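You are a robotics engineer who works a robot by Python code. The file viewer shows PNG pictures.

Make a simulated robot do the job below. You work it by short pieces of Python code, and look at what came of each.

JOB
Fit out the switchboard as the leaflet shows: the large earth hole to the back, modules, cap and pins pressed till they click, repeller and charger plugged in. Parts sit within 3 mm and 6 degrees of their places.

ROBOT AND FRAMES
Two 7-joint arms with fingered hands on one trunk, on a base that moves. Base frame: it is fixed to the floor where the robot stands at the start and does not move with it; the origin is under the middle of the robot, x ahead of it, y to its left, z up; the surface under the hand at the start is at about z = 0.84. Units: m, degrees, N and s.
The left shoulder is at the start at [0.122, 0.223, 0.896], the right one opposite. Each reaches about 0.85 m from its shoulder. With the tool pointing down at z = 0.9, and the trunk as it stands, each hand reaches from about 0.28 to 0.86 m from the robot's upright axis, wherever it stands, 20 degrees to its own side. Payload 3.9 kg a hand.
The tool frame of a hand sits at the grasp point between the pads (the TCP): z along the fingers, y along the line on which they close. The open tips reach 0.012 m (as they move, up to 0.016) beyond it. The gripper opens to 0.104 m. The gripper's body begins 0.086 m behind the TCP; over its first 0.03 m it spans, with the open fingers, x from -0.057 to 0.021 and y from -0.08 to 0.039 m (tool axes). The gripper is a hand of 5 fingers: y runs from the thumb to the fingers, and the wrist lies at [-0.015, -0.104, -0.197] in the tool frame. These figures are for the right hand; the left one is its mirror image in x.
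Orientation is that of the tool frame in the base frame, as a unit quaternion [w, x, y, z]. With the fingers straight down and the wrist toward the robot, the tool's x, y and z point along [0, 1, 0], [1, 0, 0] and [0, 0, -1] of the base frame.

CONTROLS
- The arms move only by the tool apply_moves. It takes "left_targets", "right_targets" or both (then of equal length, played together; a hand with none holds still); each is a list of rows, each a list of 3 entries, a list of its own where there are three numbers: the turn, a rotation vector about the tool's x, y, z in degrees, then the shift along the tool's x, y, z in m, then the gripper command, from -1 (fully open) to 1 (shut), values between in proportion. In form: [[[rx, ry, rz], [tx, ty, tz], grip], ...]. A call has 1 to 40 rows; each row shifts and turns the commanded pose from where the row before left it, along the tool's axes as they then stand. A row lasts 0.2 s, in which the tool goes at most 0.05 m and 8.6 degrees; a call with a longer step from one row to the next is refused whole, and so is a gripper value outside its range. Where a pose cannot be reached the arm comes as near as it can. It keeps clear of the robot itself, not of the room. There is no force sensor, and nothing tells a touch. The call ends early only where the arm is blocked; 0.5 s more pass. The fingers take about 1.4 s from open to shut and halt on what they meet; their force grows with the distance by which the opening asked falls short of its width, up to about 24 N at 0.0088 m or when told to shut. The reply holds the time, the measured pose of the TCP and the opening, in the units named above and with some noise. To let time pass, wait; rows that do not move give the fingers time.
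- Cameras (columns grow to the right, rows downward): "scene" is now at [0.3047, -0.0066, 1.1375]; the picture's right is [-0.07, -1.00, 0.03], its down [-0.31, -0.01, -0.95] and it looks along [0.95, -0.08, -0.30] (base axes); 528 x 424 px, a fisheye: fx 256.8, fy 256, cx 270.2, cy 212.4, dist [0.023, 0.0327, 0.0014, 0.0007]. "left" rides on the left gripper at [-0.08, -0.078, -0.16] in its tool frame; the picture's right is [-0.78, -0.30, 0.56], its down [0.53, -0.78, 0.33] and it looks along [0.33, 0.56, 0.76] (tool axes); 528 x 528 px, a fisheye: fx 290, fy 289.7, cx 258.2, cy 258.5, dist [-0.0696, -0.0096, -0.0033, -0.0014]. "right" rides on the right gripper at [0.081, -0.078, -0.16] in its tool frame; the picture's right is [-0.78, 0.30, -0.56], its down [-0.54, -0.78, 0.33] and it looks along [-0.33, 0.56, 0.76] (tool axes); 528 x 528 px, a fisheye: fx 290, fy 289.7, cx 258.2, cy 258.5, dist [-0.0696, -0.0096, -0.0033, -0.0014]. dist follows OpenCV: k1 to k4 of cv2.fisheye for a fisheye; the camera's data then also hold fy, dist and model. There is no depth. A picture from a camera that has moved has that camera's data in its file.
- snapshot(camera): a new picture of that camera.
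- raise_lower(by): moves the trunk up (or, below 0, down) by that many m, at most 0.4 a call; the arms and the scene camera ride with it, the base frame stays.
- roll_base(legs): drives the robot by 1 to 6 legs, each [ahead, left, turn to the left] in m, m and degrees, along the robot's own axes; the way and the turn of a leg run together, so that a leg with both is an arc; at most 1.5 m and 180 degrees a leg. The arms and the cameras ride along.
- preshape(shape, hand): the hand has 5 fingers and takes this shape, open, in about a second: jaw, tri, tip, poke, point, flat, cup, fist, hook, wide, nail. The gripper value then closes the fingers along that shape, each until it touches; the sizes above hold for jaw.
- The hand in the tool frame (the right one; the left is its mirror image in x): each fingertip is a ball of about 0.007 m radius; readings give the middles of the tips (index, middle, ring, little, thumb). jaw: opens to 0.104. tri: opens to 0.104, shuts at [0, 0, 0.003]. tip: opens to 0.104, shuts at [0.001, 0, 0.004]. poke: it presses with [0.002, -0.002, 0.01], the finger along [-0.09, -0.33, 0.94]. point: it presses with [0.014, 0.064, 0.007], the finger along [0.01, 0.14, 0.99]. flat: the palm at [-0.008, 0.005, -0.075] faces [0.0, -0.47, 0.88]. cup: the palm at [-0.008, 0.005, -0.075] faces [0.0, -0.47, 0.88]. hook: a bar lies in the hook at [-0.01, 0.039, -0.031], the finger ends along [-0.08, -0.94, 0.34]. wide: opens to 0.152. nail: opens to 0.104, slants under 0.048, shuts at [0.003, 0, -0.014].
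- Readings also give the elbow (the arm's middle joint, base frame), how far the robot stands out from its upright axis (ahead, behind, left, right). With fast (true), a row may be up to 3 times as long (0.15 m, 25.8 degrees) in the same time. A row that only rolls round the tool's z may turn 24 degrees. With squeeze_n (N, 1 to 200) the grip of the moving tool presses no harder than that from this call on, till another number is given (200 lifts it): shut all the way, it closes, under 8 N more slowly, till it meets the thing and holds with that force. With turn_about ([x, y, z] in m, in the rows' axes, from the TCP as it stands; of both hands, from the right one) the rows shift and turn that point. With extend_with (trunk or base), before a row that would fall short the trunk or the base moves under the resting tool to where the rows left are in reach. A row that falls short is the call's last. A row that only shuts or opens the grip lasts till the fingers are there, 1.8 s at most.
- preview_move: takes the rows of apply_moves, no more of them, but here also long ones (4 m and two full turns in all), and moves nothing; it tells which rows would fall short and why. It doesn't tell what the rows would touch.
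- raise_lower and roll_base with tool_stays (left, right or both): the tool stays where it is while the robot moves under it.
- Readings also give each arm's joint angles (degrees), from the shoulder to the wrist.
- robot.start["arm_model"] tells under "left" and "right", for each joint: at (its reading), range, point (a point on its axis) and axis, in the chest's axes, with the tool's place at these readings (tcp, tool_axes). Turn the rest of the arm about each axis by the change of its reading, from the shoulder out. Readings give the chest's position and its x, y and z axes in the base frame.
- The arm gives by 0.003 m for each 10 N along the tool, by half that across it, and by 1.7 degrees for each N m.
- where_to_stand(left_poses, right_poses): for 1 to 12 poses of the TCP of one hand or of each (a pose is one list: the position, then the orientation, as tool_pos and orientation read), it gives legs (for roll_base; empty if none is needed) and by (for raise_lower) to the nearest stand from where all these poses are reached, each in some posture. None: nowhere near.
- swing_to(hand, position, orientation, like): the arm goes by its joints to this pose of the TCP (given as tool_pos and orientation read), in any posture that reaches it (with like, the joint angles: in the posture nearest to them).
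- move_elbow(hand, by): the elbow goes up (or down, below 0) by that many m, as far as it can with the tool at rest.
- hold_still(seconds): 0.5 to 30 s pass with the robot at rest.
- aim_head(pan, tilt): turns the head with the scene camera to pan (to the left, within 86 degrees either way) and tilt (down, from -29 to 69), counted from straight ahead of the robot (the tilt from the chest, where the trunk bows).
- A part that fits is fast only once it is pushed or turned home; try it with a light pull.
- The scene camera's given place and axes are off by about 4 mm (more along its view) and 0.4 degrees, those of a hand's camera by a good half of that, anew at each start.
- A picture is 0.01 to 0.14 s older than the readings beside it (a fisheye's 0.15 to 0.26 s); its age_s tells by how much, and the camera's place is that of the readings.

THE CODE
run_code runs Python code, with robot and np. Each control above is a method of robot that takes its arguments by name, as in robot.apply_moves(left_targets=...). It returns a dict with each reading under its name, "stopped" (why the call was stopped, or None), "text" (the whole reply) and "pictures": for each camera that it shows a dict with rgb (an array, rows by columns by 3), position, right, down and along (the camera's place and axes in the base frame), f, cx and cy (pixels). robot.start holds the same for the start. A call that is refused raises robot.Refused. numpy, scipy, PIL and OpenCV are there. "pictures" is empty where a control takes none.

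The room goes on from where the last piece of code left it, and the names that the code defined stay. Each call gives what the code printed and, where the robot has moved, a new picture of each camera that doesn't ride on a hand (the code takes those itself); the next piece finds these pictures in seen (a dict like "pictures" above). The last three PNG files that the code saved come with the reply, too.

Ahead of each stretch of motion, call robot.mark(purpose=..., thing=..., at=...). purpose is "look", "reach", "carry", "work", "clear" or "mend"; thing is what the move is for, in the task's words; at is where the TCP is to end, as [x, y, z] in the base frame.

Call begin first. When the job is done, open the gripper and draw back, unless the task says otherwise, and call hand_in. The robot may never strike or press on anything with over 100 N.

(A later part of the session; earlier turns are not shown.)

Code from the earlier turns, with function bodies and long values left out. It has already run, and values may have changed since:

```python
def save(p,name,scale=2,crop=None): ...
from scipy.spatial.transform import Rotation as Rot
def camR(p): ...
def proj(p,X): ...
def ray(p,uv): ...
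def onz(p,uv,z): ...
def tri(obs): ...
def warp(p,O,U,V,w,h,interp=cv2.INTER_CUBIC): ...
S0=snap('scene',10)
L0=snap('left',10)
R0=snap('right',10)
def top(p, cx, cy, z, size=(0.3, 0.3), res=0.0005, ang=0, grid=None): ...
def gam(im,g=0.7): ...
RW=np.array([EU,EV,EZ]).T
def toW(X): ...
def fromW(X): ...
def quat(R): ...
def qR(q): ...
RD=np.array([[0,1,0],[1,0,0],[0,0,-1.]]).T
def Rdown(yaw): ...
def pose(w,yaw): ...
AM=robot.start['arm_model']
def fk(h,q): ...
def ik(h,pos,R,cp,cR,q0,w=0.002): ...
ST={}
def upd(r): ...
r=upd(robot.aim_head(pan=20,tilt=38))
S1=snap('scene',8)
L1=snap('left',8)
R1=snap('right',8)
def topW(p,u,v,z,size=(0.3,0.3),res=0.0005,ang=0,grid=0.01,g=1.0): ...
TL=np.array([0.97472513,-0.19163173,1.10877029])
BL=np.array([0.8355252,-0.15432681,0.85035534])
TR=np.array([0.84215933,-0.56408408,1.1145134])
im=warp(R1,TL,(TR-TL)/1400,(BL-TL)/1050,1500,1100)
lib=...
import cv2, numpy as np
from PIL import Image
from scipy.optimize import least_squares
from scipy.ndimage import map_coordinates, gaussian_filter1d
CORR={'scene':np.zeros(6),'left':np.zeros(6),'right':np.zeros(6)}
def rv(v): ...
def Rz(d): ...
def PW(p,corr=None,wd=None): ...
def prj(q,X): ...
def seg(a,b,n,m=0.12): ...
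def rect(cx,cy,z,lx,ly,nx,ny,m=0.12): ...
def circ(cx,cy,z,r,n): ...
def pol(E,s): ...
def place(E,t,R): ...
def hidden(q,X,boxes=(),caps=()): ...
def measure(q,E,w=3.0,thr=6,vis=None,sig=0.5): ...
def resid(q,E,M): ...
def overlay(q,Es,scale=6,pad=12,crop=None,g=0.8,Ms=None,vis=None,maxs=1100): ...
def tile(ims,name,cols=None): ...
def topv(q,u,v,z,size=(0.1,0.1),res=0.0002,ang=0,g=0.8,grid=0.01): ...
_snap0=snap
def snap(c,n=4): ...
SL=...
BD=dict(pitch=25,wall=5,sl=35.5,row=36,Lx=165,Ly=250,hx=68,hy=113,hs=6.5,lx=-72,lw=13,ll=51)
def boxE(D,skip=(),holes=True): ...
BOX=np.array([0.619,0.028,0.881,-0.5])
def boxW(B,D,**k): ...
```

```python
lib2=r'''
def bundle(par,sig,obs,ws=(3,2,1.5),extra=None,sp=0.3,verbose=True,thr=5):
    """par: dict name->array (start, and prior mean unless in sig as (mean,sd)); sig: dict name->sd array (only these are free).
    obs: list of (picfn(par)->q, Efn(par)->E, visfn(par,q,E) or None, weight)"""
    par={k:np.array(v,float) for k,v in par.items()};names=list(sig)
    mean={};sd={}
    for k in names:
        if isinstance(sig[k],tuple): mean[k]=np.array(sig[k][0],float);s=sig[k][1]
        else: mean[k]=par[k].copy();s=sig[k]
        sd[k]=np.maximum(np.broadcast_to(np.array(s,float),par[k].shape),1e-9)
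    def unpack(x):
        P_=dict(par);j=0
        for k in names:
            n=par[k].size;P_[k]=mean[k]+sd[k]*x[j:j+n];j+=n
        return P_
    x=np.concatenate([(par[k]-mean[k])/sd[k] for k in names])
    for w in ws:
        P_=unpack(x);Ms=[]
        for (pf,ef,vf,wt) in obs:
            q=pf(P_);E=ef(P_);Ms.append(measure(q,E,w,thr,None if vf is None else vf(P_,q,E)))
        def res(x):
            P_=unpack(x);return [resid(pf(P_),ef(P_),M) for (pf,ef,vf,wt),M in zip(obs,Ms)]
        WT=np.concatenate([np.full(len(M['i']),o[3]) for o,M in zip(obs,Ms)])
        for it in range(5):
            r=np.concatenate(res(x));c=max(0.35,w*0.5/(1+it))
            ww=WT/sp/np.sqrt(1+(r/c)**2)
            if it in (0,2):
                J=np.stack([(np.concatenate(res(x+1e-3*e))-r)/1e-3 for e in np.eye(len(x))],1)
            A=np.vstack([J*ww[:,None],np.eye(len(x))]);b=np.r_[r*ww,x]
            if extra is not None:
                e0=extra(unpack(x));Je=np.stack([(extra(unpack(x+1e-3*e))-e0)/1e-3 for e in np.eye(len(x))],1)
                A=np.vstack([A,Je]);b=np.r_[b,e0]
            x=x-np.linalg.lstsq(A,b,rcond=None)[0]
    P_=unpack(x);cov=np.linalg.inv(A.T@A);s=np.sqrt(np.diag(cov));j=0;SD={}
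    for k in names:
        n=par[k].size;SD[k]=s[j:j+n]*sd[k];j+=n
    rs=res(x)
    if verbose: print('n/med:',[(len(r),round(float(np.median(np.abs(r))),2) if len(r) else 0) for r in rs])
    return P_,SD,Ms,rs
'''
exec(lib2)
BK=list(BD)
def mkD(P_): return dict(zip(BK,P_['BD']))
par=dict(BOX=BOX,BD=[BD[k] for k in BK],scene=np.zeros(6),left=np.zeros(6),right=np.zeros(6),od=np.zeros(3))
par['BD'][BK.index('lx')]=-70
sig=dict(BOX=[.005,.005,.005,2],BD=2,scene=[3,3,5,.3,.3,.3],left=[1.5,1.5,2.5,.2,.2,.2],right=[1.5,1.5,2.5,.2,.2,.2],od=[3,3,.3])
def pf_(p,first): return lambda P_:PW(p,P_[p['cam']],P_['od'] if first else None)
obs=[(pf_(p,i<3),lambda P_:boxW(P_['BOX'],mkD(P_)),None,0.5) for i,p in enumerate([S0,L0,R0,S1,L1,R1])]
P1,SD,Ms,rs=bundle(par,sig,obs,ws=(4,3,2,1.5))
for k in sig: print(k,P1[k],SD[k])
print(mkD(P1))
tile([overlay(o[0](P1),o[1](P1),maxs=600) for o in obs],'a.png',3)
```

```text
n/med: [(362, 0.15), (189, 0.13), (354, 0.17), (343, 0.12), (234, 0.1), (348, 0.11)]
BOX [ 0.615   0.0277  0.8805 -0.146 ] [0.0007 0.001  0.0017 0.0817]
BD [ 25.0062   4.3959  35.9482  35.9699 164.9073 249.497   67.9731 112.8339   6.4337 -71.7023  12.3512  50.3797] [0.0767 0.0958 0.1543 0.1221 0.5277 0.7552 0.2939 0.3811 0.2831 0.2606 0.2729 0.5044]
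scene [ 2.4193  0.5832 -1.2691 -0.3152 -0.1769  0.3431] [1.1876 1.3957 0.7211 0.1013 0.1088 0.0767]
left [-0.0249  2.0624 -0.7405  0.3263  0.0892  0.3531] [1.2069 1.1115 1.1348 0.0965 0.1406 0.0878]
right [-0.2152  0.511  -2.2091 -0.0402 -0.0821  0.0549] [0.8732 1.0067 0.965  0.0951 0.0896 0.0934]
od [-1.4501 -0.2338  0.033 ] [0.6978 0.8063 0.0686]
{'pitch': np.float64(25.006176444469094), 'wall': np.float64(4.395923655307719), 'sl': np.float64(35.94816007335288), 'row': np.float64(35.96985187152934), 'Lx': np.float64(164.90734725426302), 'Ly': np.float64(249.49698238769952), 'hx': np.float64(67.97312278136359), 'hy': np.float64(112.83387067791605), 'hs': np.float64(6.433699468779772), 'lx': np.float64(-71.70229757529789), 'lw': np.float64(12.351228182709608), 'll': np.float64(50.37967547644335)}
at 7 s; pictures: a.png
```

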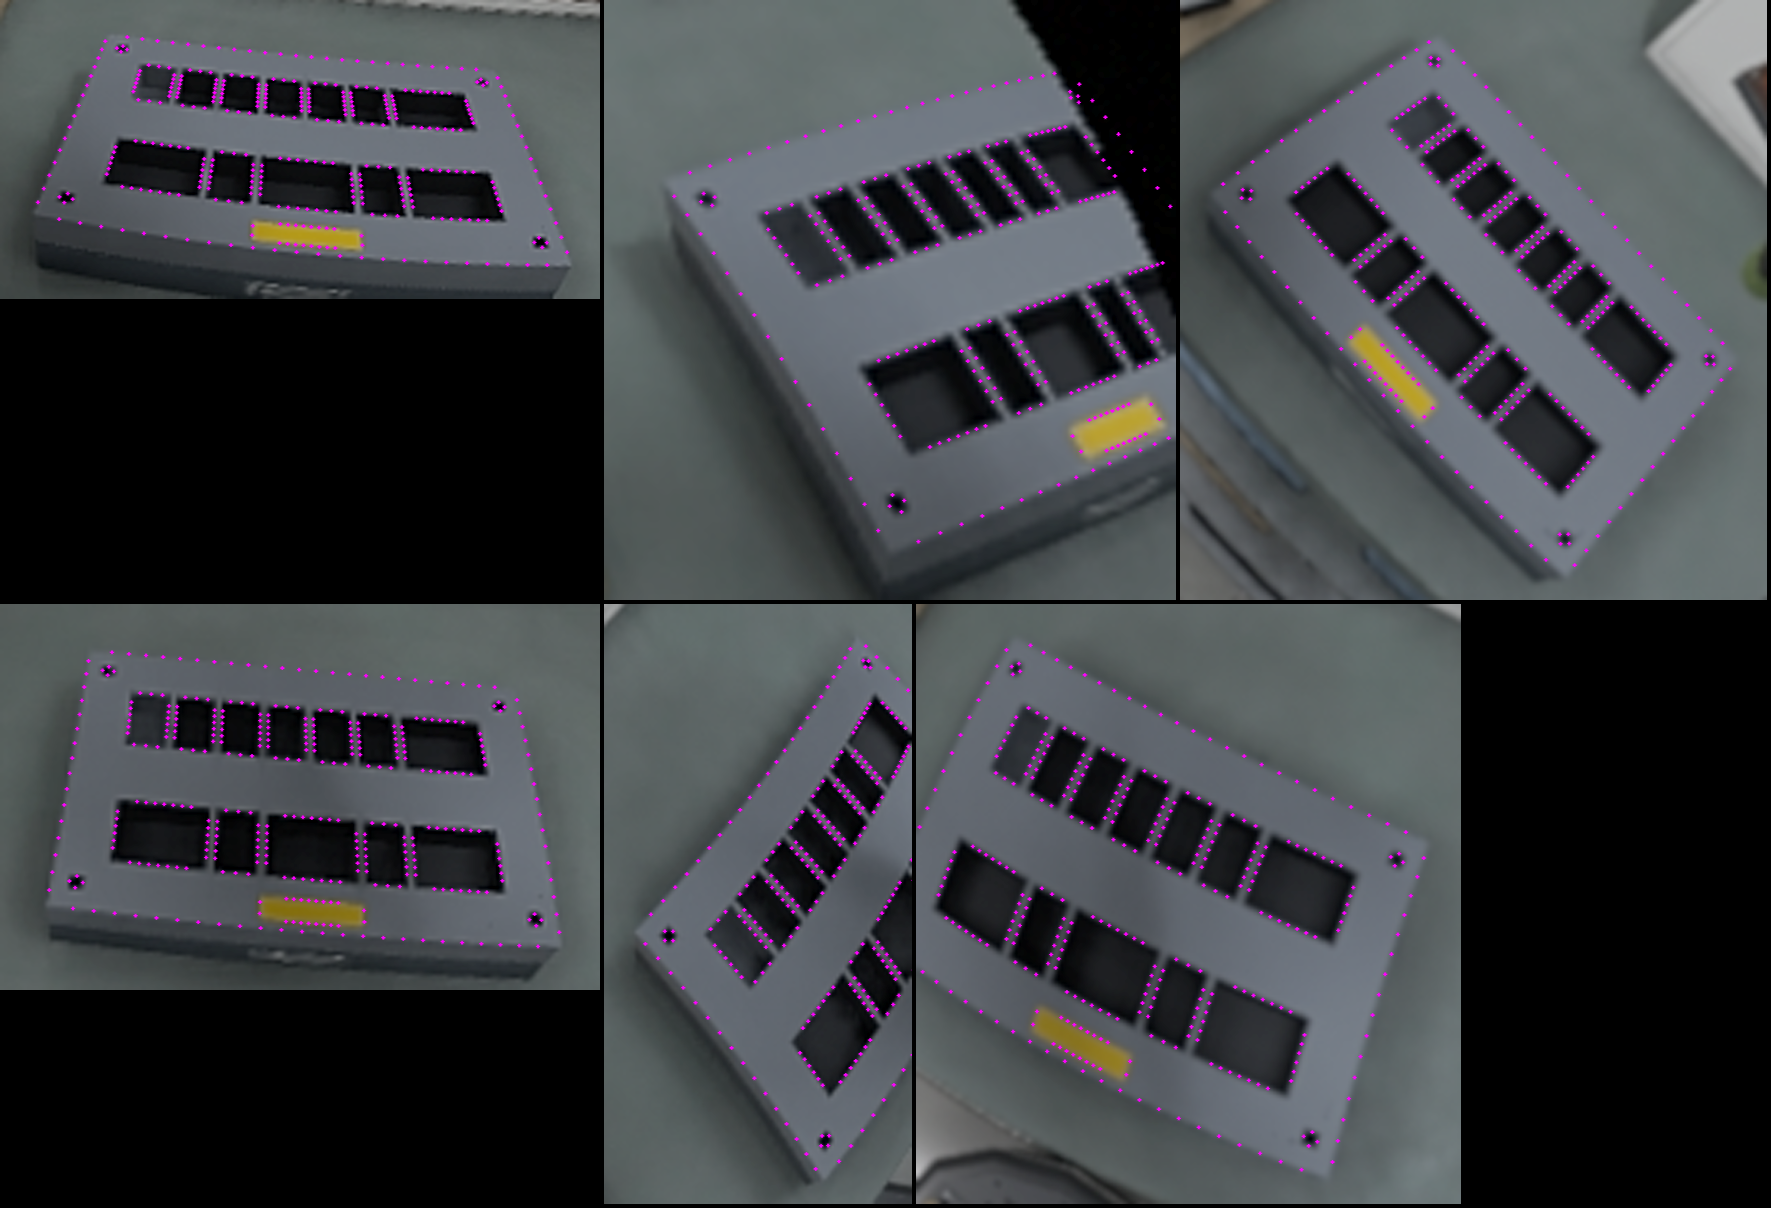

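```python
for c in CORR: CORR[c]=P1[c].copy()
for p in [S0,L0,R0]: p['wd']=P1['od']
BOX=P1['BOX'].copy();BD=mkD(P1)
BD.update(pitch=25,row=36,Lx=165,Ly=250,hx=68,hy=113)
print('purple',onz(PW(S1),np.array([(1480,767),(1495,800),(1555,825)])/3,0.84),onz(PW(R0),np.array([(637,760),(650,740),(700,825),(720,885)])/2,0.84))
print('orange',onz(PW(S1),np.array([(1428,590),(1443,627),(1525,645)])/3,0.84))
MD=dict(fl=45,fw=24,fh=10,bl=35,bw=20,bh=15)
# module frame: origin at the middle of the flange's top; x along its 45 mm side
def modE(M,wide=False,body=True,kind=None):
    fl=M['fl'];fw=M['fw']+25*wide;bl=M['bl'];bw=M['bw']+25*wide;fh=M['fh'];bh=M['bh'];ny=8 if wide else 4
    Es=[pol(rect(0,0,0,fl,fw,8,ny),0),pol(rect(0,0,-fh,fl,fw,8,ny),0)]
    for a in(-1,1):
        for b in (-1,1): Es.append(pol(seg((a*fl/2,b*fw/2,0),(a*fl/2,b*fw/2,-fh),2,0.3),0))
    if body:
        Es.append(pol(rect(0,0,-fh-bh,bl,bw,6,ny),0))
        for a in(-1,1):
            for b in (-1,1): Es.append(pol(seg((a*bl/2,b*bw/2,-fh),(a*bl/2,b*bw/2,-fh-bh),3,0.2),0))
    if kind=='ind': Es.append(pol(rect(0,0,M['ih'],M['il'],M['iw'],6,3),0))
    E=np.vstack(Es);E[:,:3]*=1e-3;return E
def modB(M,t,R,wide=False):
    fw=M['fw']+25*wide;bw=M['bw']+25*wide
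    return [(t+R@np.array([0,0,-M['fh']/2e3]),R,np.array([M['fl'],fw,M['fh']])/2e3-1e-4),(t+R@np.array([0,0,-(M['fh']+M['bh']/2)/1e3]),R,np.array([M['bl'],bw,M['bh']])/2e3-1e-4)]
MD.update(ih=1,il=30,iw=14)
PT={'ind':[0.613,0.268,-17],'swG':[0.613,0.329,-29],'swF':[0.664,0.364,-95],'swE':[0.651,0.415,4],'swD':[0.723,0.379,-62],'swC':[0.784,0.358,-3],'swB':[0.791,0.472,-89],'swA':[0.772,0.523,-34],'blue':[0.729,0.442,7],'green':[0.679,0.519,6],'sock3':[0.608,0.466,-8],'sock2':[0.761,0.295,-144]}
PT['sock2'][2]=-54
WIDE={k:k in('blue','green','sock3','sock2') for k in PT}
ZT=0.868
def partE(k,P_=None,M=None,z=None):
    x=PT[k] if P_ is None else P_[k];return place(modE(M or MD,WIDE[k],kind=k),np.array([x[0],x[1],z or ZT]),Rz(x[2]))
def partB(k,P_=None,M=None,z=None):
    x=PT[k] if P_ is None else P_[k];return modB(M or MD,np.array([x[0],x[1],z or ZT]),Rz(x[2]),WIDE[k])
ims=[]
for p in [S0,L0,S1,L1]:
    q=PW(p);Es=[partE(k) for k in PT];B=sum([partB(k) for k in PT],[])
    ims.append(overlay(q,Es,vis=[~hidden(q,E[:,:3],B) for E in Es],maxs=950,scale=8,pad=4))
tile(ims,'a.png',2)
```

```text
purple [[ 0.6703 -0.3618  0.84  ]
 [ 0.6376 -0.3637  0.84  ]
 [ 0.6152 -0.4197  0.84  ]] [[ 0.6389 -0.3655  0.84  ]
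 [ 0.6694 -0.3696  0.84  ]
 [ 0.6288 -0.5118  0.84  ]
 [ 0.5777 -0.6093  0.84  ]]
orange [[ 0.8945 -0.4021  0.84  ]
 [ 0.8396 -0.3958  0.84  ]
 [ 0.8273 -0.4967  0.84  ]]
at 7 s; pictures: a.png
```

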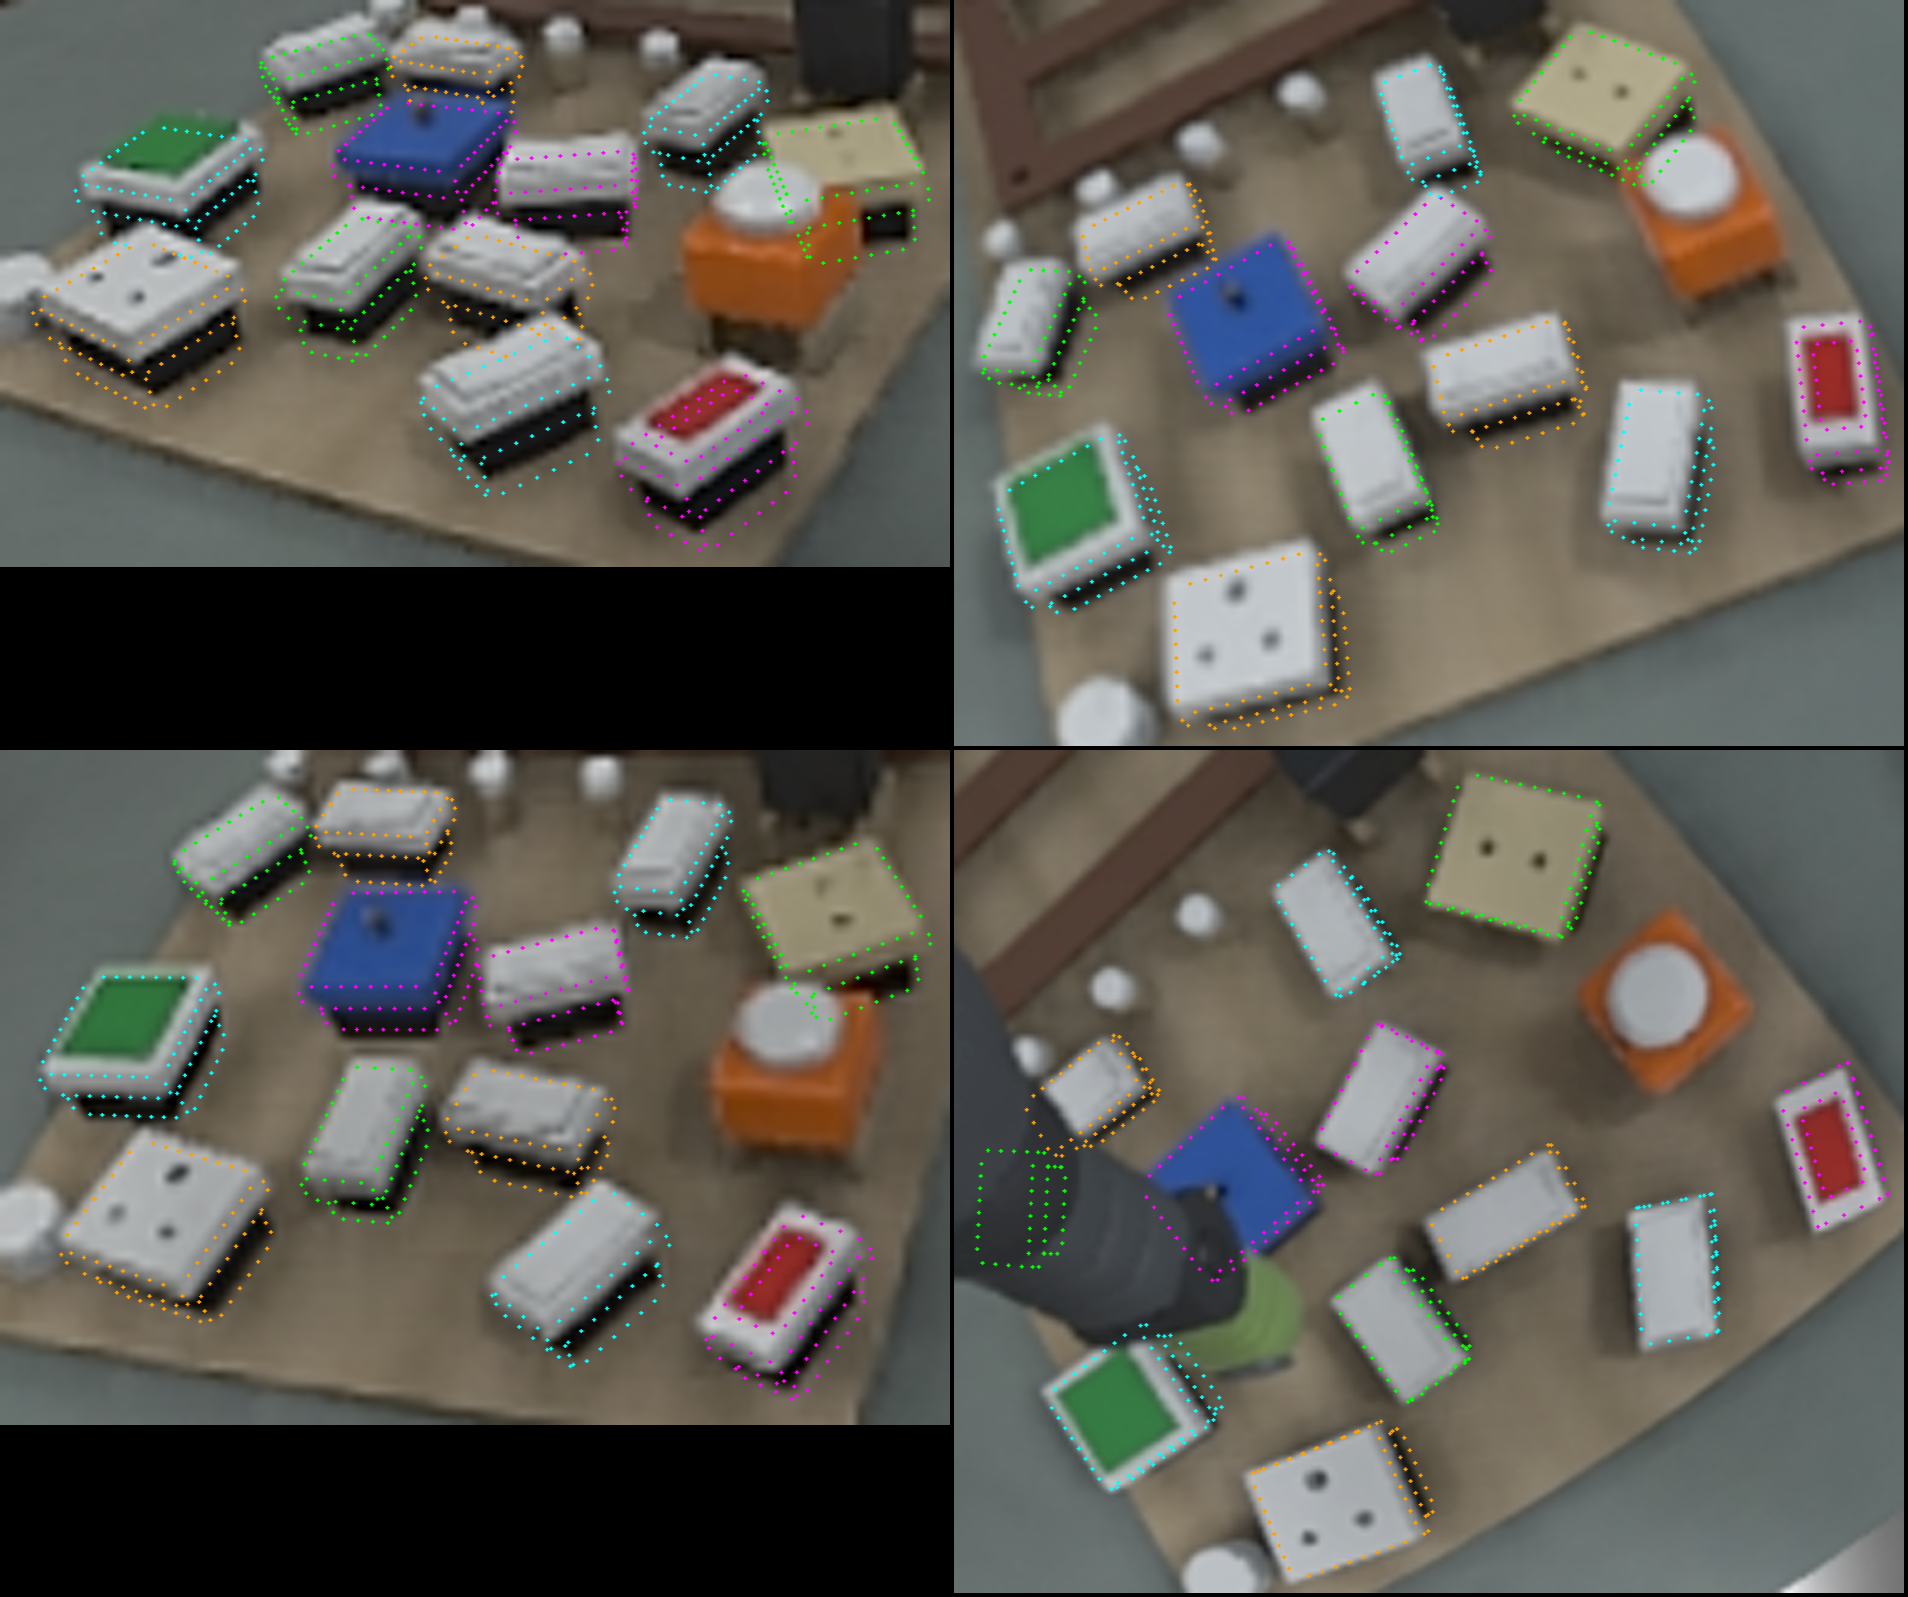

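```python
lib3=r'''
from scipy.spatial.transform import Slerp
def RdW(yaw): return Rz(yaw)@RD
def toolW(h='left'):
    return toW(ST[h+'_tool_pos']), RW.T@qR(ST[h+'_orientation'])
def yawof(R): return np.degrees(np.arctan2(R[1,1],R[0,1]))
def G(gap): return float(np.clip(1-2*gap/0.104,-1,1))
CMD={h:toolW(h) for h in('left','right')};GR={'left':-1.,'right':-1.}
def plan(p0,R0,wps,v=0.042,w=7.5,rnd=0.03,n=None,acc=2.5):
    """wps: list of (pos,R). Smooth path with rounded corners, eased ends. Returns list of (pos,R,fraction)."""
    ps=[np.array(p0,float)]+[np.array(a,float) for a,_ in wps];Rs=Rot.from_matrix([R0]+[b for _,b in wps])
    d=[max(np.linalg.norm(ps[i+1]-ps[i])/v,np.degrees((Rs[i].inv()*Rs[i+1]).magnitude())/w,1e-3) for i in range(len(wps))]
    s=np.r_[0,np.cumsum(d)];L=s[-1];ss=np.linspace(0,L,400)
    P_=np.stack([np.interp(ss,s,np.array(ps)[:,k]) for k in range(3)],1)
    if len(wps)>1 and rnd>0:
        k=max(1,int(rnd/v/L*400));k=min(k,150);pad=np.vstack([2*P_[0]-P_[k:0:-1],P_,2*P_[-1]-P_[-2:-k-2:-1]])
        ker=np.bartlett(2*k+1);ker/=ker.sum();P_=np.stack([np.convolve(pad[:,j],ker,'valid') for j in range(3)],1)
    N=max(1,int(np.ceil(L+min(acc-1,L*1.0)))) if n is None else n
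    wt=np.minimum(1,np.minimum(np.arange(N)+1,N-np.arange(N))/acc)
    while n is None and wt.sum()<L*wt.max():
        N+=1;wt=np.minimum(1,np.minimum(np.arange(N)+1,N-np.arange(N))/acc)
    f=np.cumsum(wt)/wt.sum();sl=Slerp(s,Rs)
    return [(np.array([np.interp(x*L,ss,P_[:,k]) for k in range(3)]),sl(min(x*L,L)).as_matrix(),x) for x in f]
def torows(p,R,pl,g):
    rows=[]
    for i,(p1,R1,f) in enumerate(pl):
        gi=g(f) if callable(g) else g
        rows.append([[float(a) for a in np.degrees(Rot.from_matrix(R.T@R1).as_rotvec())],[float(a) for a in R.T@(p1-p)],float(gi)]);p,R=p1,R1
    return rows
LOG=[]
def run(rows,h='left',end=None,show=True,**k):
    r=upd(robot.apply_moves(**{h+'_targets':rows},**k));GR[h]=rows[-1][2]
    if end is not None: CMD[h]=end
    LOG.append(r['text'])
    if r.get('stopped') or 'short' in r['text']: print(r['text'])
    if show: rep(h)
    return r
def rep(h='left'):
    p,R=toolW(h);pc,Rc=CMD[h]
    print('t',ST['time_s'],h,'at',p,'yaw %.1f'%yawof(R),'| off cmd mm',np.round((p-pc)*1e3,1),'deg',np.round(np.degrees(Rot.from_matrix(R@Rc.T).as_rotvec()),2),'gap',ST[h+'_finger_gap'])
def go(wps,grip=None,h='left',preview=False,sq=None,hold=0,**k):
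    p,R=CMD[h];wps=[(a,RdW(b) if np.isscalar(b) else b) for a,b in wps]
    pl=plan(p,R,wps,**k);rows=torows(p,R,pl,GR[h] if grip is None else grip)
    rows+=[[[0,0,0],[0,0,0],rows[-1][2]]]*hold
    if preview: return robot.preview_move(**{h+'_targets':rows})['text']
    return run(rows,h,(pl[-1][0],pl[-1][1]),**({} if sq is None else {'squeeze_n':sq}))
def grip(g,h='left',sq=None,extra=0):
    return run([[[0,0,0],[0,0,0],float(g)]]*(1+extra),h,**({} if sq is None else {'squeeze_n':sq}))
def mark(purpose,thing,w): robot.mark(purpose=purpose,thing=thing,at=[round(float(a),4) for a in fromW(w)])
'''
exec(lib3)
MK=['fl','fw','fh','bl','bw','bh','ih','il','iw']
def mkM(P_): return dict(zip(MK,P_['MD']))
keys=['ind','swG','sock3','green','blue','sock2','swE']
par=dict(BOX=BOX,MD=[MD[k] for k in MK],zt=[0.872],od=P1['od'],**{c:CORR[c] for c in CORR},**{k:PT[k] for k in keys})
par['blue'][0]-=0.001
sig=dict(BOX=[.003,.003,.003,1],MD=[1,1,2,2,2,2,1,2,2],zt=0.003,scene=(np.zeros(6),[3,3,5,.3,.3,.3]),left=(np.zeros(6),[1.5,1.5,2.5,.2,.2,.2]),right=(np.zeros(6),[1.5,1.5,2.5,.2,.2,.2]),od=(np.zeros(3),[3,3,.3]),**{k:[.003,.003,4] for k in keys})
obs=[(pf_(p,i<3),lambda P_:boxW(P_['BOX'],BD),None,0.4) for i,p in enumerate([S0,L0,R0,S1,L1,R1])]
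def ef(P_): return np.vstack([partE(k,P_,mkM(P_),P_['zt'][0]) for k in keys])
def vf(P_,q,E): return ~hidden(q,E[:,:3],sum([partB(k,P_,mkM(P_),P_['zt'][0]) for k in keys],[])+[(np.array([0.686,0.285,0.875]),np.eye(3),[.022,.021,.022])])
obs+=[(pf_(p,f),ef,vf,0.4) for p,f in [(S0,1),(L0,1),(R0,1),(S1,0),(L1,0)]]
P2,SD,Ms,rs=bundle(par,sig,obs,ws=(3,2,1.5,1.2))
for k in sig: print(k,P2[k],SD[k])
tile([overlay(o[0](P2),o[1](P2),vis=[vf(P2,o[0](P2),o[1](P2))],maxs=950,scale=8,pad=4) for o in [obs[6],obs[7],obs[9],obs[10]]],'a.png',2)
print(go([([0.60,-0.225,0.88],60)],h='right',preview=True))
print(go([([0.6145,0.270,0.93],-17)],preview=True))
```

```text
n/med: [(362, 0.17), (190, 0.11), (354, 0.17), (343, 0.13), (234, 0.12), (348, 0.12), (424, 0.2), (399, 0.2), (409, 0.31), (415, 0.19), (344, 0.21)]
BOX [ 0.6145  0.0279  0.88   -0.0994] [0.0004 0.0007 0.0007 0.0579]
MD [45.1442 23.61    8.9727 35.9691 19.6849 16.0229  0.9877 29.6854 15.12  ] [0.1703 0.1756 0.2173 0.3705 0.425  0.3374 0.3645 0.5771 0.4225]
zt [0.8735] [0.0009]
scene [ 4.1737  0.9454 -3.1902 -0.2805 -0.4514  0.4392] [0.8448 0.9387 0.3963 0.0801 0.0604 0.0448]
left [-0.1962  2.1894 -1.1216  0.2684  0.0778  0.4051] [0.8886 0.696  0.5491 0.0558 0.0772 0.0451]
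right [-0.5105  0.8825 -2.2125 -0.0425 -0.1094  0.0283] [0.734  0.783  0.7535 0.0664 0.0826 0.0541]
od [-1.4372 -0.2801  0.0511] [0.3533 0.4782 0.0397]
ind [  0.6118   0.2705 -16.6696] [0.0005 0.0007 0.5428]
swG [  0.6123   0.3304 -26.6637] [0.0005 0.0007 0.7151]
sock3 [ 0.6077  0.4663 -9.1665] [0.0006 0.0008 0.5158]
green [0.6754 0.5182 5.3316] [0.0007 0.0008 0.7391]
blue [0.724  0.4421 7.2535] [0.0007 0.0008 0.8407]
sock2 [  0.7566   0.2952 -56.0042] [0.0006 0.0007 0.5976]
swE [0.6502 0.4143 4.7774] [0.0006 0.0008 0.7326]
right hand would fall short: row 7, 8, 9, 10, 11 (row 7: joint 7 at its end (1 is at the shoulder); short by 0.012 m and 4.0 degrees; another posture of the arm reaches the last pose; with extend_with the robot looks for a place from which the rows are in reach)
right fingertips at the last pose, as now bent (base frame): [[0.554, -0.331, 0.877], [0.567, -0.342, 0.876], [0.579, -0.355, 0.88], [0.588, -0.367, 0.899], [0.475, -0.418, 0.878]]
every row is in reach
left fingertips at the last pose, as now bent (base frame): [[0.71, 0.059, 0.928], [0.72, 0.073, 0.927], [0.73, 0.087, 0.931], [0.736, 0.101, 0.95], [0.615, 0.127, 0.929]]
at 7 s; pictures: scene, a.png
```

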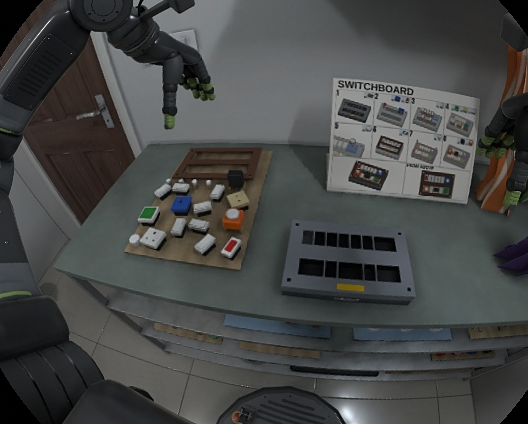

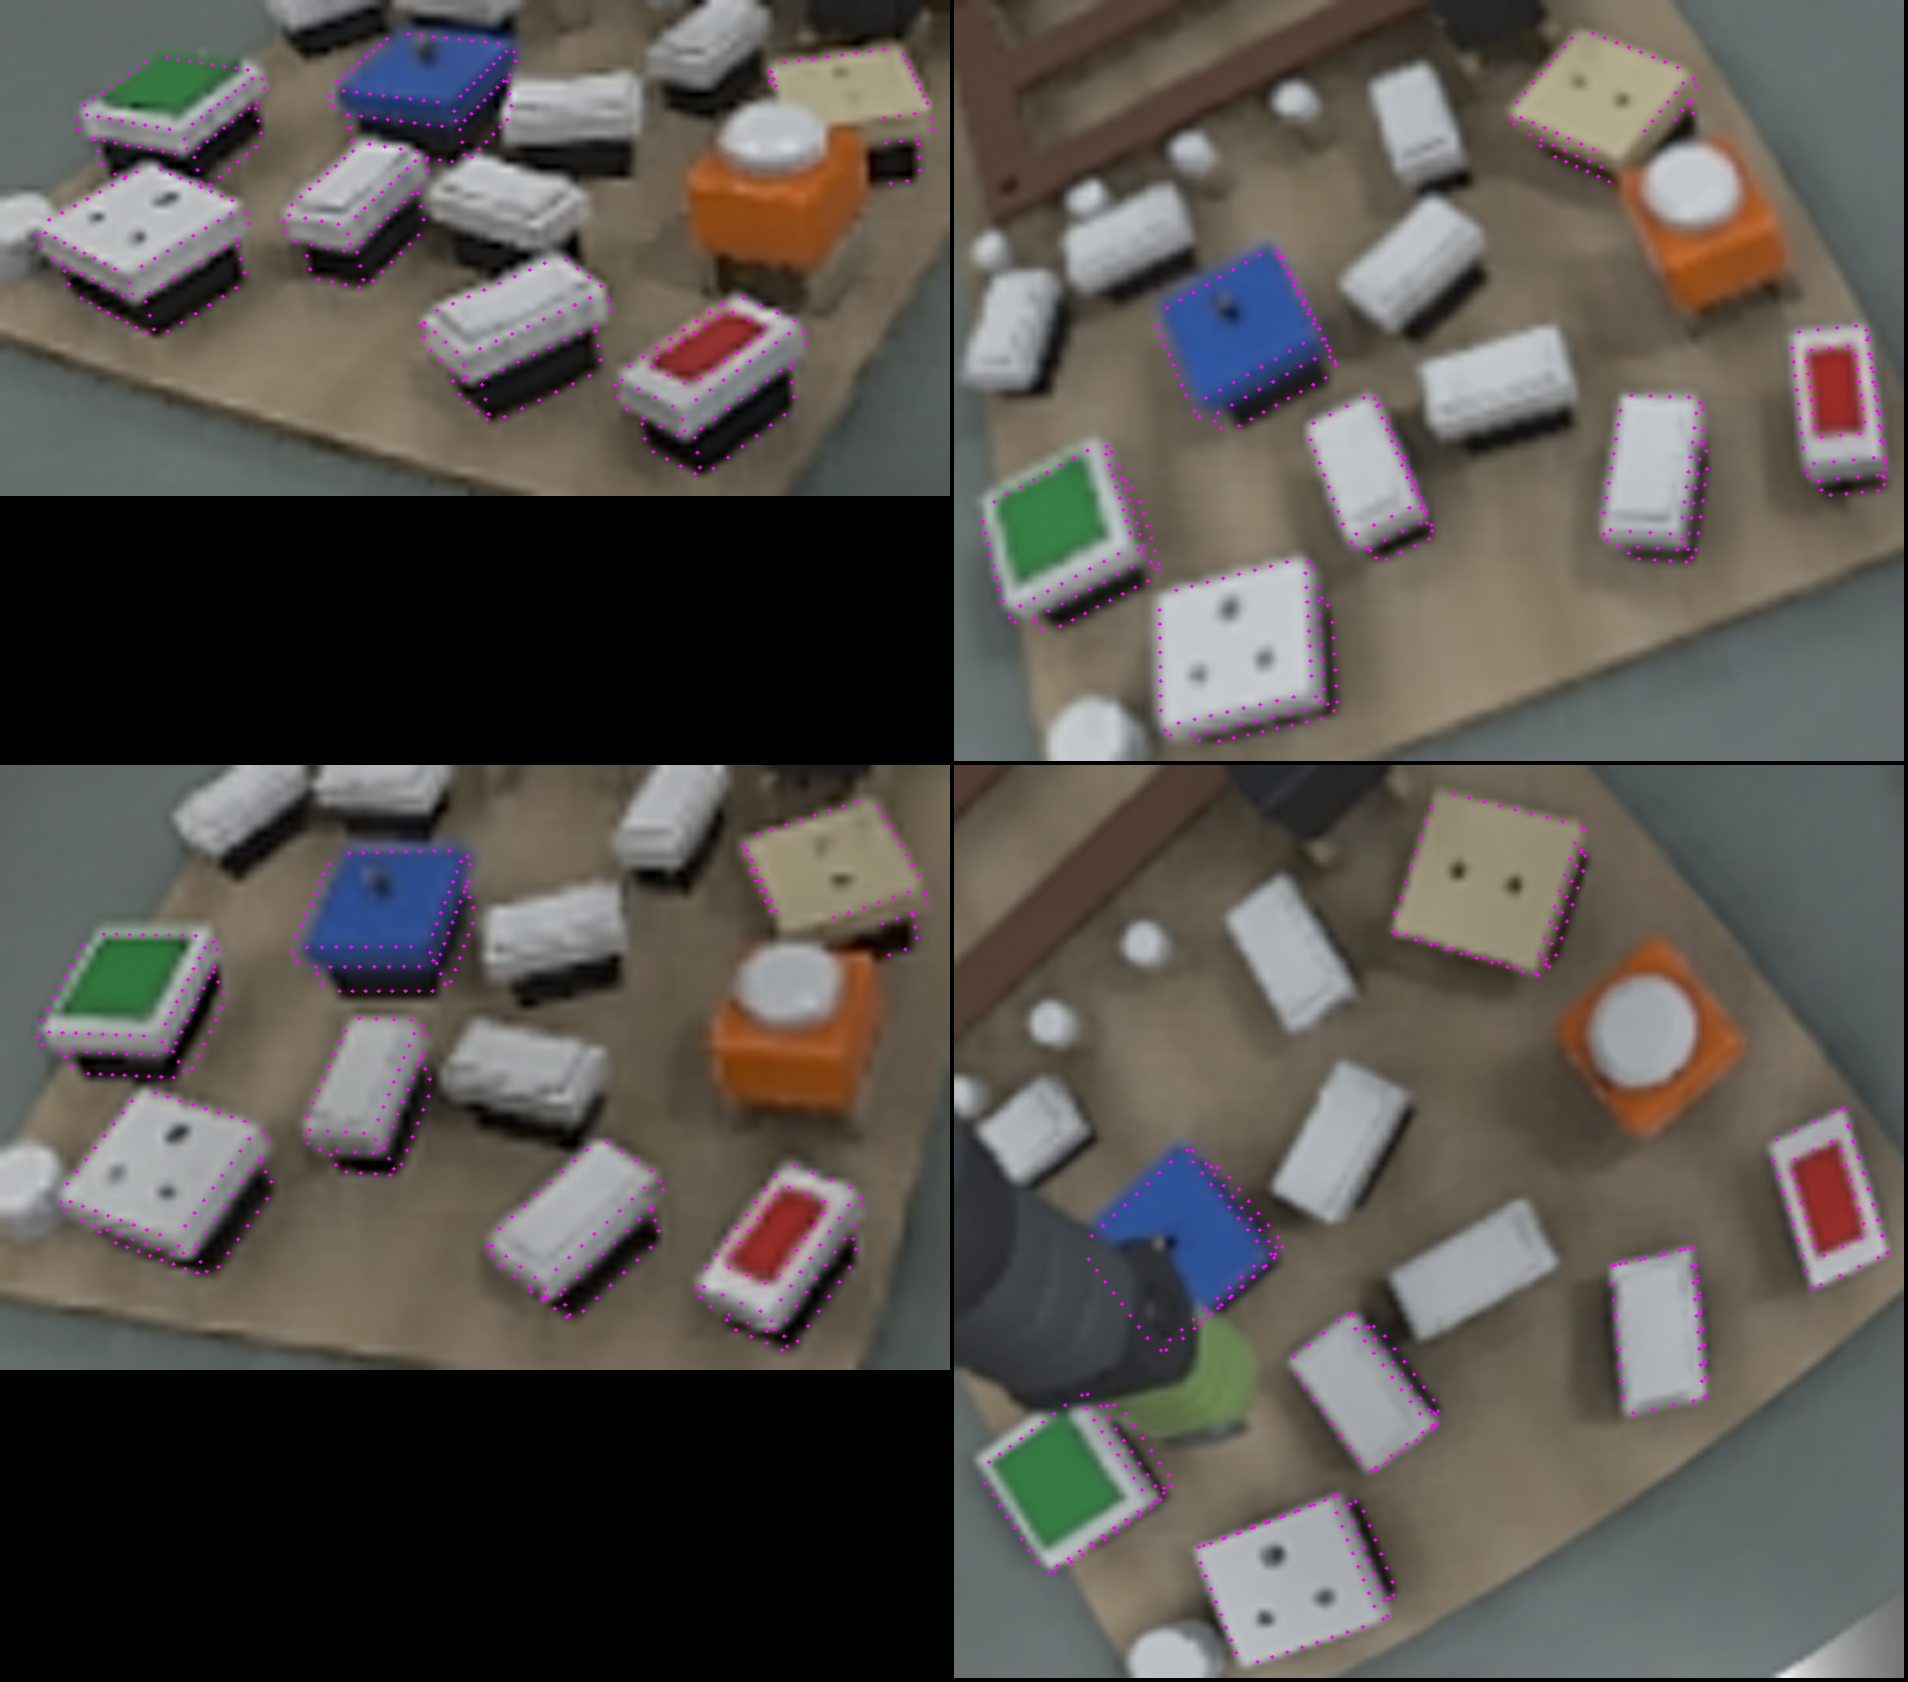

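```python
for c in CORR: CORR[c]=P2[c].copy()
for p in [S0,L0,R0]: p['wd']=P2['od']
BOX=P2['BOX'].copy();MD=mkM(P2);ZT=P2['zt'][0]
for k in keys: PT[k]=list(P2[k])
cpW=toW(ST['chest position']);cRW=RW.T@np.array(ST['chest axes']).T
def fkW(h,q):
    p,R,pts=fk(h,q);return cpW+cRW@p,cRW@R,cpW+pts@cRW.T
MT={'right':(np.array([0.081,-0.078,-0.16]),np.array([[-0.78,0.30,-0.56],[-0.54,-0.78,0.33],[-0.33,0.56,0.76]]).T),'left':(np.array([-0.08,-0.078,-0.16]),np.array([[-0.78,-0.30,0.56],[0.53,-0.78,0.33],[0.33,0.56,0.76]]).T)}
def vcam(h,p,R):
    t,M=MT[h];u,s,vt=np.linalg.svd(M);q=dict(R1 if h=='right' else L1);q['position']=p+R@t;q['R']=R@u@vt;return q
KP=np.array([[0.547,0.141,0.88],[0.683,0.141,0.88],[0.547,-0.085,0.88],[0.683,-0.085,0.88],[0.58,0.11,0.93],[0.65,0.11,0.93]])
HP=np.array([[0.006,0.059,0.003],[-0.028,0.06,0],[-0.043,0.057,-0.019],[0,-0.06,0.002],[0.0,0.06,-0.06],[-0.05,0.04,-0.09],[0.02,0.04,-0.09],[-0.05,-0.05,-0.12]])
rg=np.array(AM['right']['range'])
def cost(q):
    p,R,pts=fkW('right',q);c=vcam('right',p,R);uv=prj(c,KP);hp=p+HP@R.T;r=np.hypot(*(uv-258).T)
    mx=lambda a:np.maximum(a,0)
    return np.r_[mx(r-225)*0.1,mx(np.minimum(uv[:,0]-235,uv[:,1]-195))*0.1,mx(0.875-hp[:,2])*500,mx(hp[:,1]+0.165)*500,mx(c['position'][1]+0.24)*500,
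      mx(-0.33-pts[5][1])*500*(pts[5][0]>0.5),mx(pts[5][0]-0.58)*300,mx(0.98-pts[3][2])*300,(c['position']-[0.56,-0.22,0.98])*[15,25,25],mx(rg[:,0]+14-q)*.3,mx(q-rg[:,1]+14)*.3,(q-ST['right_joint angles'])*0.004]
best=[]
rng=np.random.default_rng(0)
for i in range(8):
    q0=ik('right',np.array([0.58,-0.23,0.9]),RdW(30),cpW,cRW,np.array(ST['right_joint angles']))[0]+rng.normal(0,12,7)*(i>0)
    s=least_squares(cost,q0,max_nfev=80);p,R,pts=fkW('right',s.x);best.append((s.cost,s.x))
    print(round(s.cost,2),np.round(s.x),p,vcam('right',p,R)['position'],'z',R[:,2],'y',R[:,1],'el',pts[3],'wr',pts[5])
qb=min(best,key=lambda a:a[0])[1];pR,RR,_=fkW('right',qb);print(prj(vcam('right',pR,RR),KP))
print(go([(pR,RR)],h='right',preview=True))
```

```text
2.32 [  90.   81.  -96.  117.  -62.   20. -158.] [ 0.5911 -0.1705  0.8942] [ 0.5008 -0.2399  1.0532] z [ 0.0817  0.7811 -0.619 ] y [ 0.9966 -0.0679  0.0459] el [ 0.2004 -0.4474  1.0646] wr [ 0.4708 -0.3268  0.9998]
2.25 [  80.   79.  -85.  116.  -63.   23. -158.] [ 0.5956 -0.1695  0.894 ] [ 0.5061 -0.24    1.0529] z [ 0.0695  0.7804 -0.6213] y [ 0.9975 -0.0502  0.0486] el [ 0.2044 -0.4466  1.0542] wr [ 0.4778 -0.3276  0.9997]
5.45 [ 135.   83. -131.  120.  -51.   59.  -47.] [ 0.5249 -0.1716  0.9337] [ 0.5517 -0.3436  1.0229] z [ 0.3946  0.9025 -0.1722] y [-0.228  -0.0854 -0.9699] el [ 0.1776 -0.4473  1.0988] wr [ 0.4575 -0.3344  1.0716]
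1.89 [  68.   75.  -86.  106. -145.  -30.  -96.] [ 0.6209 -0.1686  0.91  ] [ 0.4701 -0.2683  0.9845] z [ 0.2945  0.879  -0.3747] y [ 0.8198 -0.031   0.5717] el [ 0.2207 -0.4421  1.0272] wr [ 0.4845 -0.3459  0.9133]
21.29 [ 137.   79. -134.   94. -114.  106. -107.] [ 0.4236 -0.5325  0.8899] [ 0.5667 -0.4605  1.0021] z [-0.4955  0.1057 -0.8621] y [ 0.0804 -0.9827 -0.1667] el [ 0.1986 -0.4454  1.116 ] wr [ 0.5    -0.453   1.0846]
2.38 [  97.   81. -104.  118.  -61.   19. -158.] [ 0.5883 -0.1713  0.8945] [ 0.4976 -0.24    1.0535] z [ 0.0896  0.7815 -0.6173] y [ 0.9958 -0.08    0.0433] el [ 0.1979 -0.4477  1.0713] wr [ 0.4664 -0.3265  1.    ]
2.42 [ 101.   81. -109.  119.  -60.   18. -158.] [ 0.5865 -0.1719  0.8945] [ 0.4953 -0.2401  1.0535] z [ 0.0952  0.7816 -0.6164] y [ 0.9952 -0.0872  0.0432] el [ 0.1961 -0.4478  1.0747] wr [ 0.4634 -0.3262  0.9998]
2.37 [  95.   81. -102.  118.  -61.   19. -158.] [ 0.5889 -0.1713  0.8943] [ 0.4981 -0.2401  1.0533] z [ 0.0885  0.7815 -0.6175] y [ 0.9959 -0.0775  0.0447] el [ 0.1982 -0.4476  1.0693] wr [ 0.4672 -0.3267  0.9997]
[[ 42.4249 333.1766]
 [108.5091 300.6008]
 [118.2279 379.9314]
 [218.0729 310.186 ]
 [ 52.9587 293.0812]
 [ 91.4479 276.9021]]
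right hand would fall short: row 10, 11, 12 (row 10: joint 7 at its end (1 is at the shoulder); short by 0.008 m and 3.0 degrees; another posture of the arm reaches the last pose; with extend_with the robot looks for a place from which the rows are in reach)
right fingertips at the last pose, as now bent (base frame): [[0.597, -0.336, 0.947], [0.604, -0.345, 0.935], [0.608, -0.359, 0.924], [0.602, -0.381, 0.919], [0.507, -0.311, 0.876]]
at 7 s; pictures: scene
```

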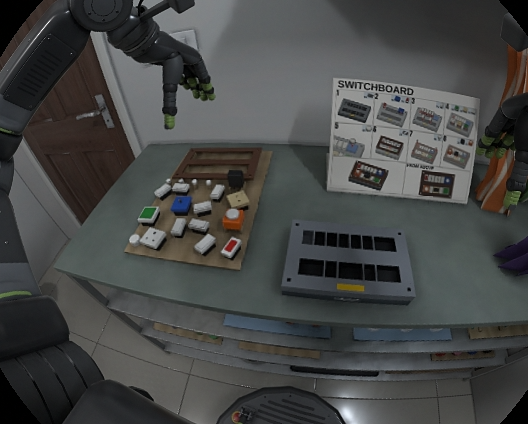

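```python
for i in (0,1):
    pR,RR,_=fkW('right',best[i][1]);pR=pR+[0,-0.01,0.005]
    print(prj(vcam('right',pR,RR),KP).round(0).tolist())
    print(go([(pR,RR)],h='right',preview=True))
    for dy in (-8,-16):
        R2_=Rz(dy)@RR
        print(dy,prj(vcam('right',pR,R2_),KP).round(0).tolist(),vcam('right',pR,R2_)['position'])
        print(go([(pR,R2_)],h='right',preview=True)[:150])
```

```text
[[37.0, 312.0], [80.0, 241.0], [139.0, 355.0], [196.0, 238.0], [33.0, 273.0], [59.0, 233.0]]
every row is in reach
right fingertips at the last pose, as now bent (base frame): [[0.577, -0.344, 0.905], [0.575, -0.354, 0.891], [0.571, -0.367, 0.88], [0.561, -0.389, 0.88], [0.465, -0.31, 0.896]]
-8 [[27.0, 339.0], [62.0, 263.0], [140.0, 370.0], [181.0, 247.0], [20.0, 298.0], [42.0, 255.0]] [ 0.492  -0.2367  1.0582]
every row is in reach
right fingertips at the last pose, as now bent (base frame): [[0.575, -0.352, 0.905], [0.572, -0.361, 0.891], [0.566, -0.374, 0.
-16 [[21.0, 367.0], [46.0, 287.0], [143.0, 385.0], [168.0, 259.0], [10.0, 325.0], [27.0, 280.0]] [ 0.4852 -0.2223  1.0582]
every row is in reach
right fingertips at the last pose, as now bent (base frame): [[0.571, -0.36, 0.905], [0.567, -0.369, 0.891], [0.559, -0.38, 0.88
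[[36.0, 311.0], [81.0, 240.0], [138.0, 357.0], [197.0, 239.0], [33.0, 272.0], [60.0, 232.0]]
every row is in reach
right fingertips at the last pose, as now bent (base frame): [[0.582, -0.344, 0.905], [0.58, -0.353, 0.891], [0.577, -0.367, 0.88], [0.567, -0.389, 0.88], [0.47, -0.311, 0.895]]
-8 [[27.0, 337.0], [63.0, 262.0], [139.0, 373.0], [182.0, 249.0], [19.0, 297.0], [43.0, 254.0]] [ 0.4972 -0.2368  1.0579]
every row is in reach
right fingertips at the last pose, as now bent (base frame): [[0.58, -0.351, 0.905], [0.577, -0.361, 0.891], [0.571, -0.373, 0.8
-16 [[20.0, 365.0], [47.0, 286.0], [142.0, 388.0], [169.0, 260.0], [9.0, 324.0], [27.0, 279.0]] [ 0.4901 -0.2226  1.0579]
every row is in reach
right fingertips at the last pose, as now bent (base frame): [[0.576, -0.359, 0.905], [0.572, -0.368, 0.891], [0.565, -0.379, 0.
at 7 s; pictures: scene
```

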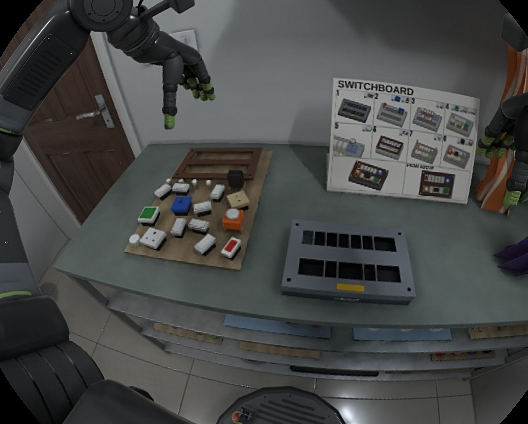

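```python
pR,RR,_=fkW('right',best[0][1]);pR=pR+[0,-0.012,0.005];RR=Rz(2)@RR
mark('reach','indicator module',[0.612,0.2705,0.945])
r=upd(robot.preshape(shape='tri',hand='left'));print(ST['left_fingertips'])
pl=plan(*CMD['left'],[(np.array([0.612,0.2705,0.945]),RdW(-16.7))],n=12);pr=plan(*CMD['right'],[(pR,RR)],n=12)
rl=torows(*CMD['left'],pl,G(0.062));rr=torows(*CMD['right'],pr,-1)
print(robot.preview_move(left_targets=rl,right_targets=rr)['text'][:100])
r=upd(robot.apply_moves(left_targets=rl,right_targets=rr));print(r['text'])
CMD['left']=pl[-1][:2];CMD['right']=pr[-1][:2];GR['left']=G(0.062)
rep('left');rep('right')
S2=snap('scene');L2=snap('left');R2=snap('right')
save(gam(S2['rgb']),'s.png',3);save(L2,'l.png',2);save(gam(R2['rgb']),'r.png',2)
```

```text
[[-0.0076, 0.0586, 0.0026], [0.0087, 0.059, 0.0041], [0.0255, -0.0072, -0.0502], [0.0371, -0.0083, -0.0563], [0.0007, -0.0587, 0.0021]]
every row is in reach
left fingertips at the last pose, as now bent (base frame): [[0.707, 0.059, 0.
time_s: 11.0
left_tool_pos: [0.6618, 0.0947, 0.947]
left_orientation: [-0.002, 0.876, 0.482, 0.002]
left_finger_gap: 0.0635
left_shape: tri
left_fingertips: [[-0.0081, 0.0378, 0.0034], [0.0091, 0.0374, 0.0041], [0.0255, -0.0069, -0.0548], [0.0368, -0.0076, -0.0622], [-0.0007, -0.0387, 0.003]]
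left_joint angles: [122.2, 71.1, -101.1, 137.6, 71.9, -74.2, 62.7]
left_elbow: [0.57, 0.4647, 1.1269]
right_tool_pos: [0.5193, -0.3329, 0.8994]
right_orientation: [-0.243, 0.718, 0.541, 0.364]
right_finger_gap: 0.1039
right_shape: jaw
right_fingertips: [[0.0068, 0.0572, 0.0028], [-0.0111, 0.0588, 0.004], [-0.0281, 0.059, 0.0], [-0.0435, 0.0569, -0.019], [0.0007, -0.0592, 0.0024]]
right_joint angles: [87.1, 81.4, -92.5, 114.8, -52.7, 24.6, -168.1]
right_elbow: [0.0701, -0.4829, 1.0632]
left joints allow a turn about the tool's z of: [230.0, -110.0]
right joints allow a turn about the tool's z of: [0.0, 0.0]
trunk travel left (down, up): [-0.199, 0.192]
robot x, y, heading: [0.1923, 0.0559, -25.2]
stands out: [0.538, 0.415, 0.592, 0.611]
chest position: [0.2055, 0.055, 1.084]
chest axes: [[0.8969, -0.4223, -0.1315], [0.426, 0.9047, 0.0003], [0.1188, -0.0563, 0.9913]]
head pan, tilt: [20.0, 38.0]
t 11.0 left at [0.6124 0.2681 0.947 ] yaw -16.9 | off cmd mm [ 0.4 -2.4  2. ] deg [ 0.32 -0.   -0.16] gap 0.0635
t 11.0 right at [ 0.5894 -0.182   0.8994] yaw -1.8 | off cmd mm [-1.7  0.5  0.2] deg [0.16 0.05 0.15] gap 0.1039
at 11 s; pictures: scene, s.png, l.png, r.png
```

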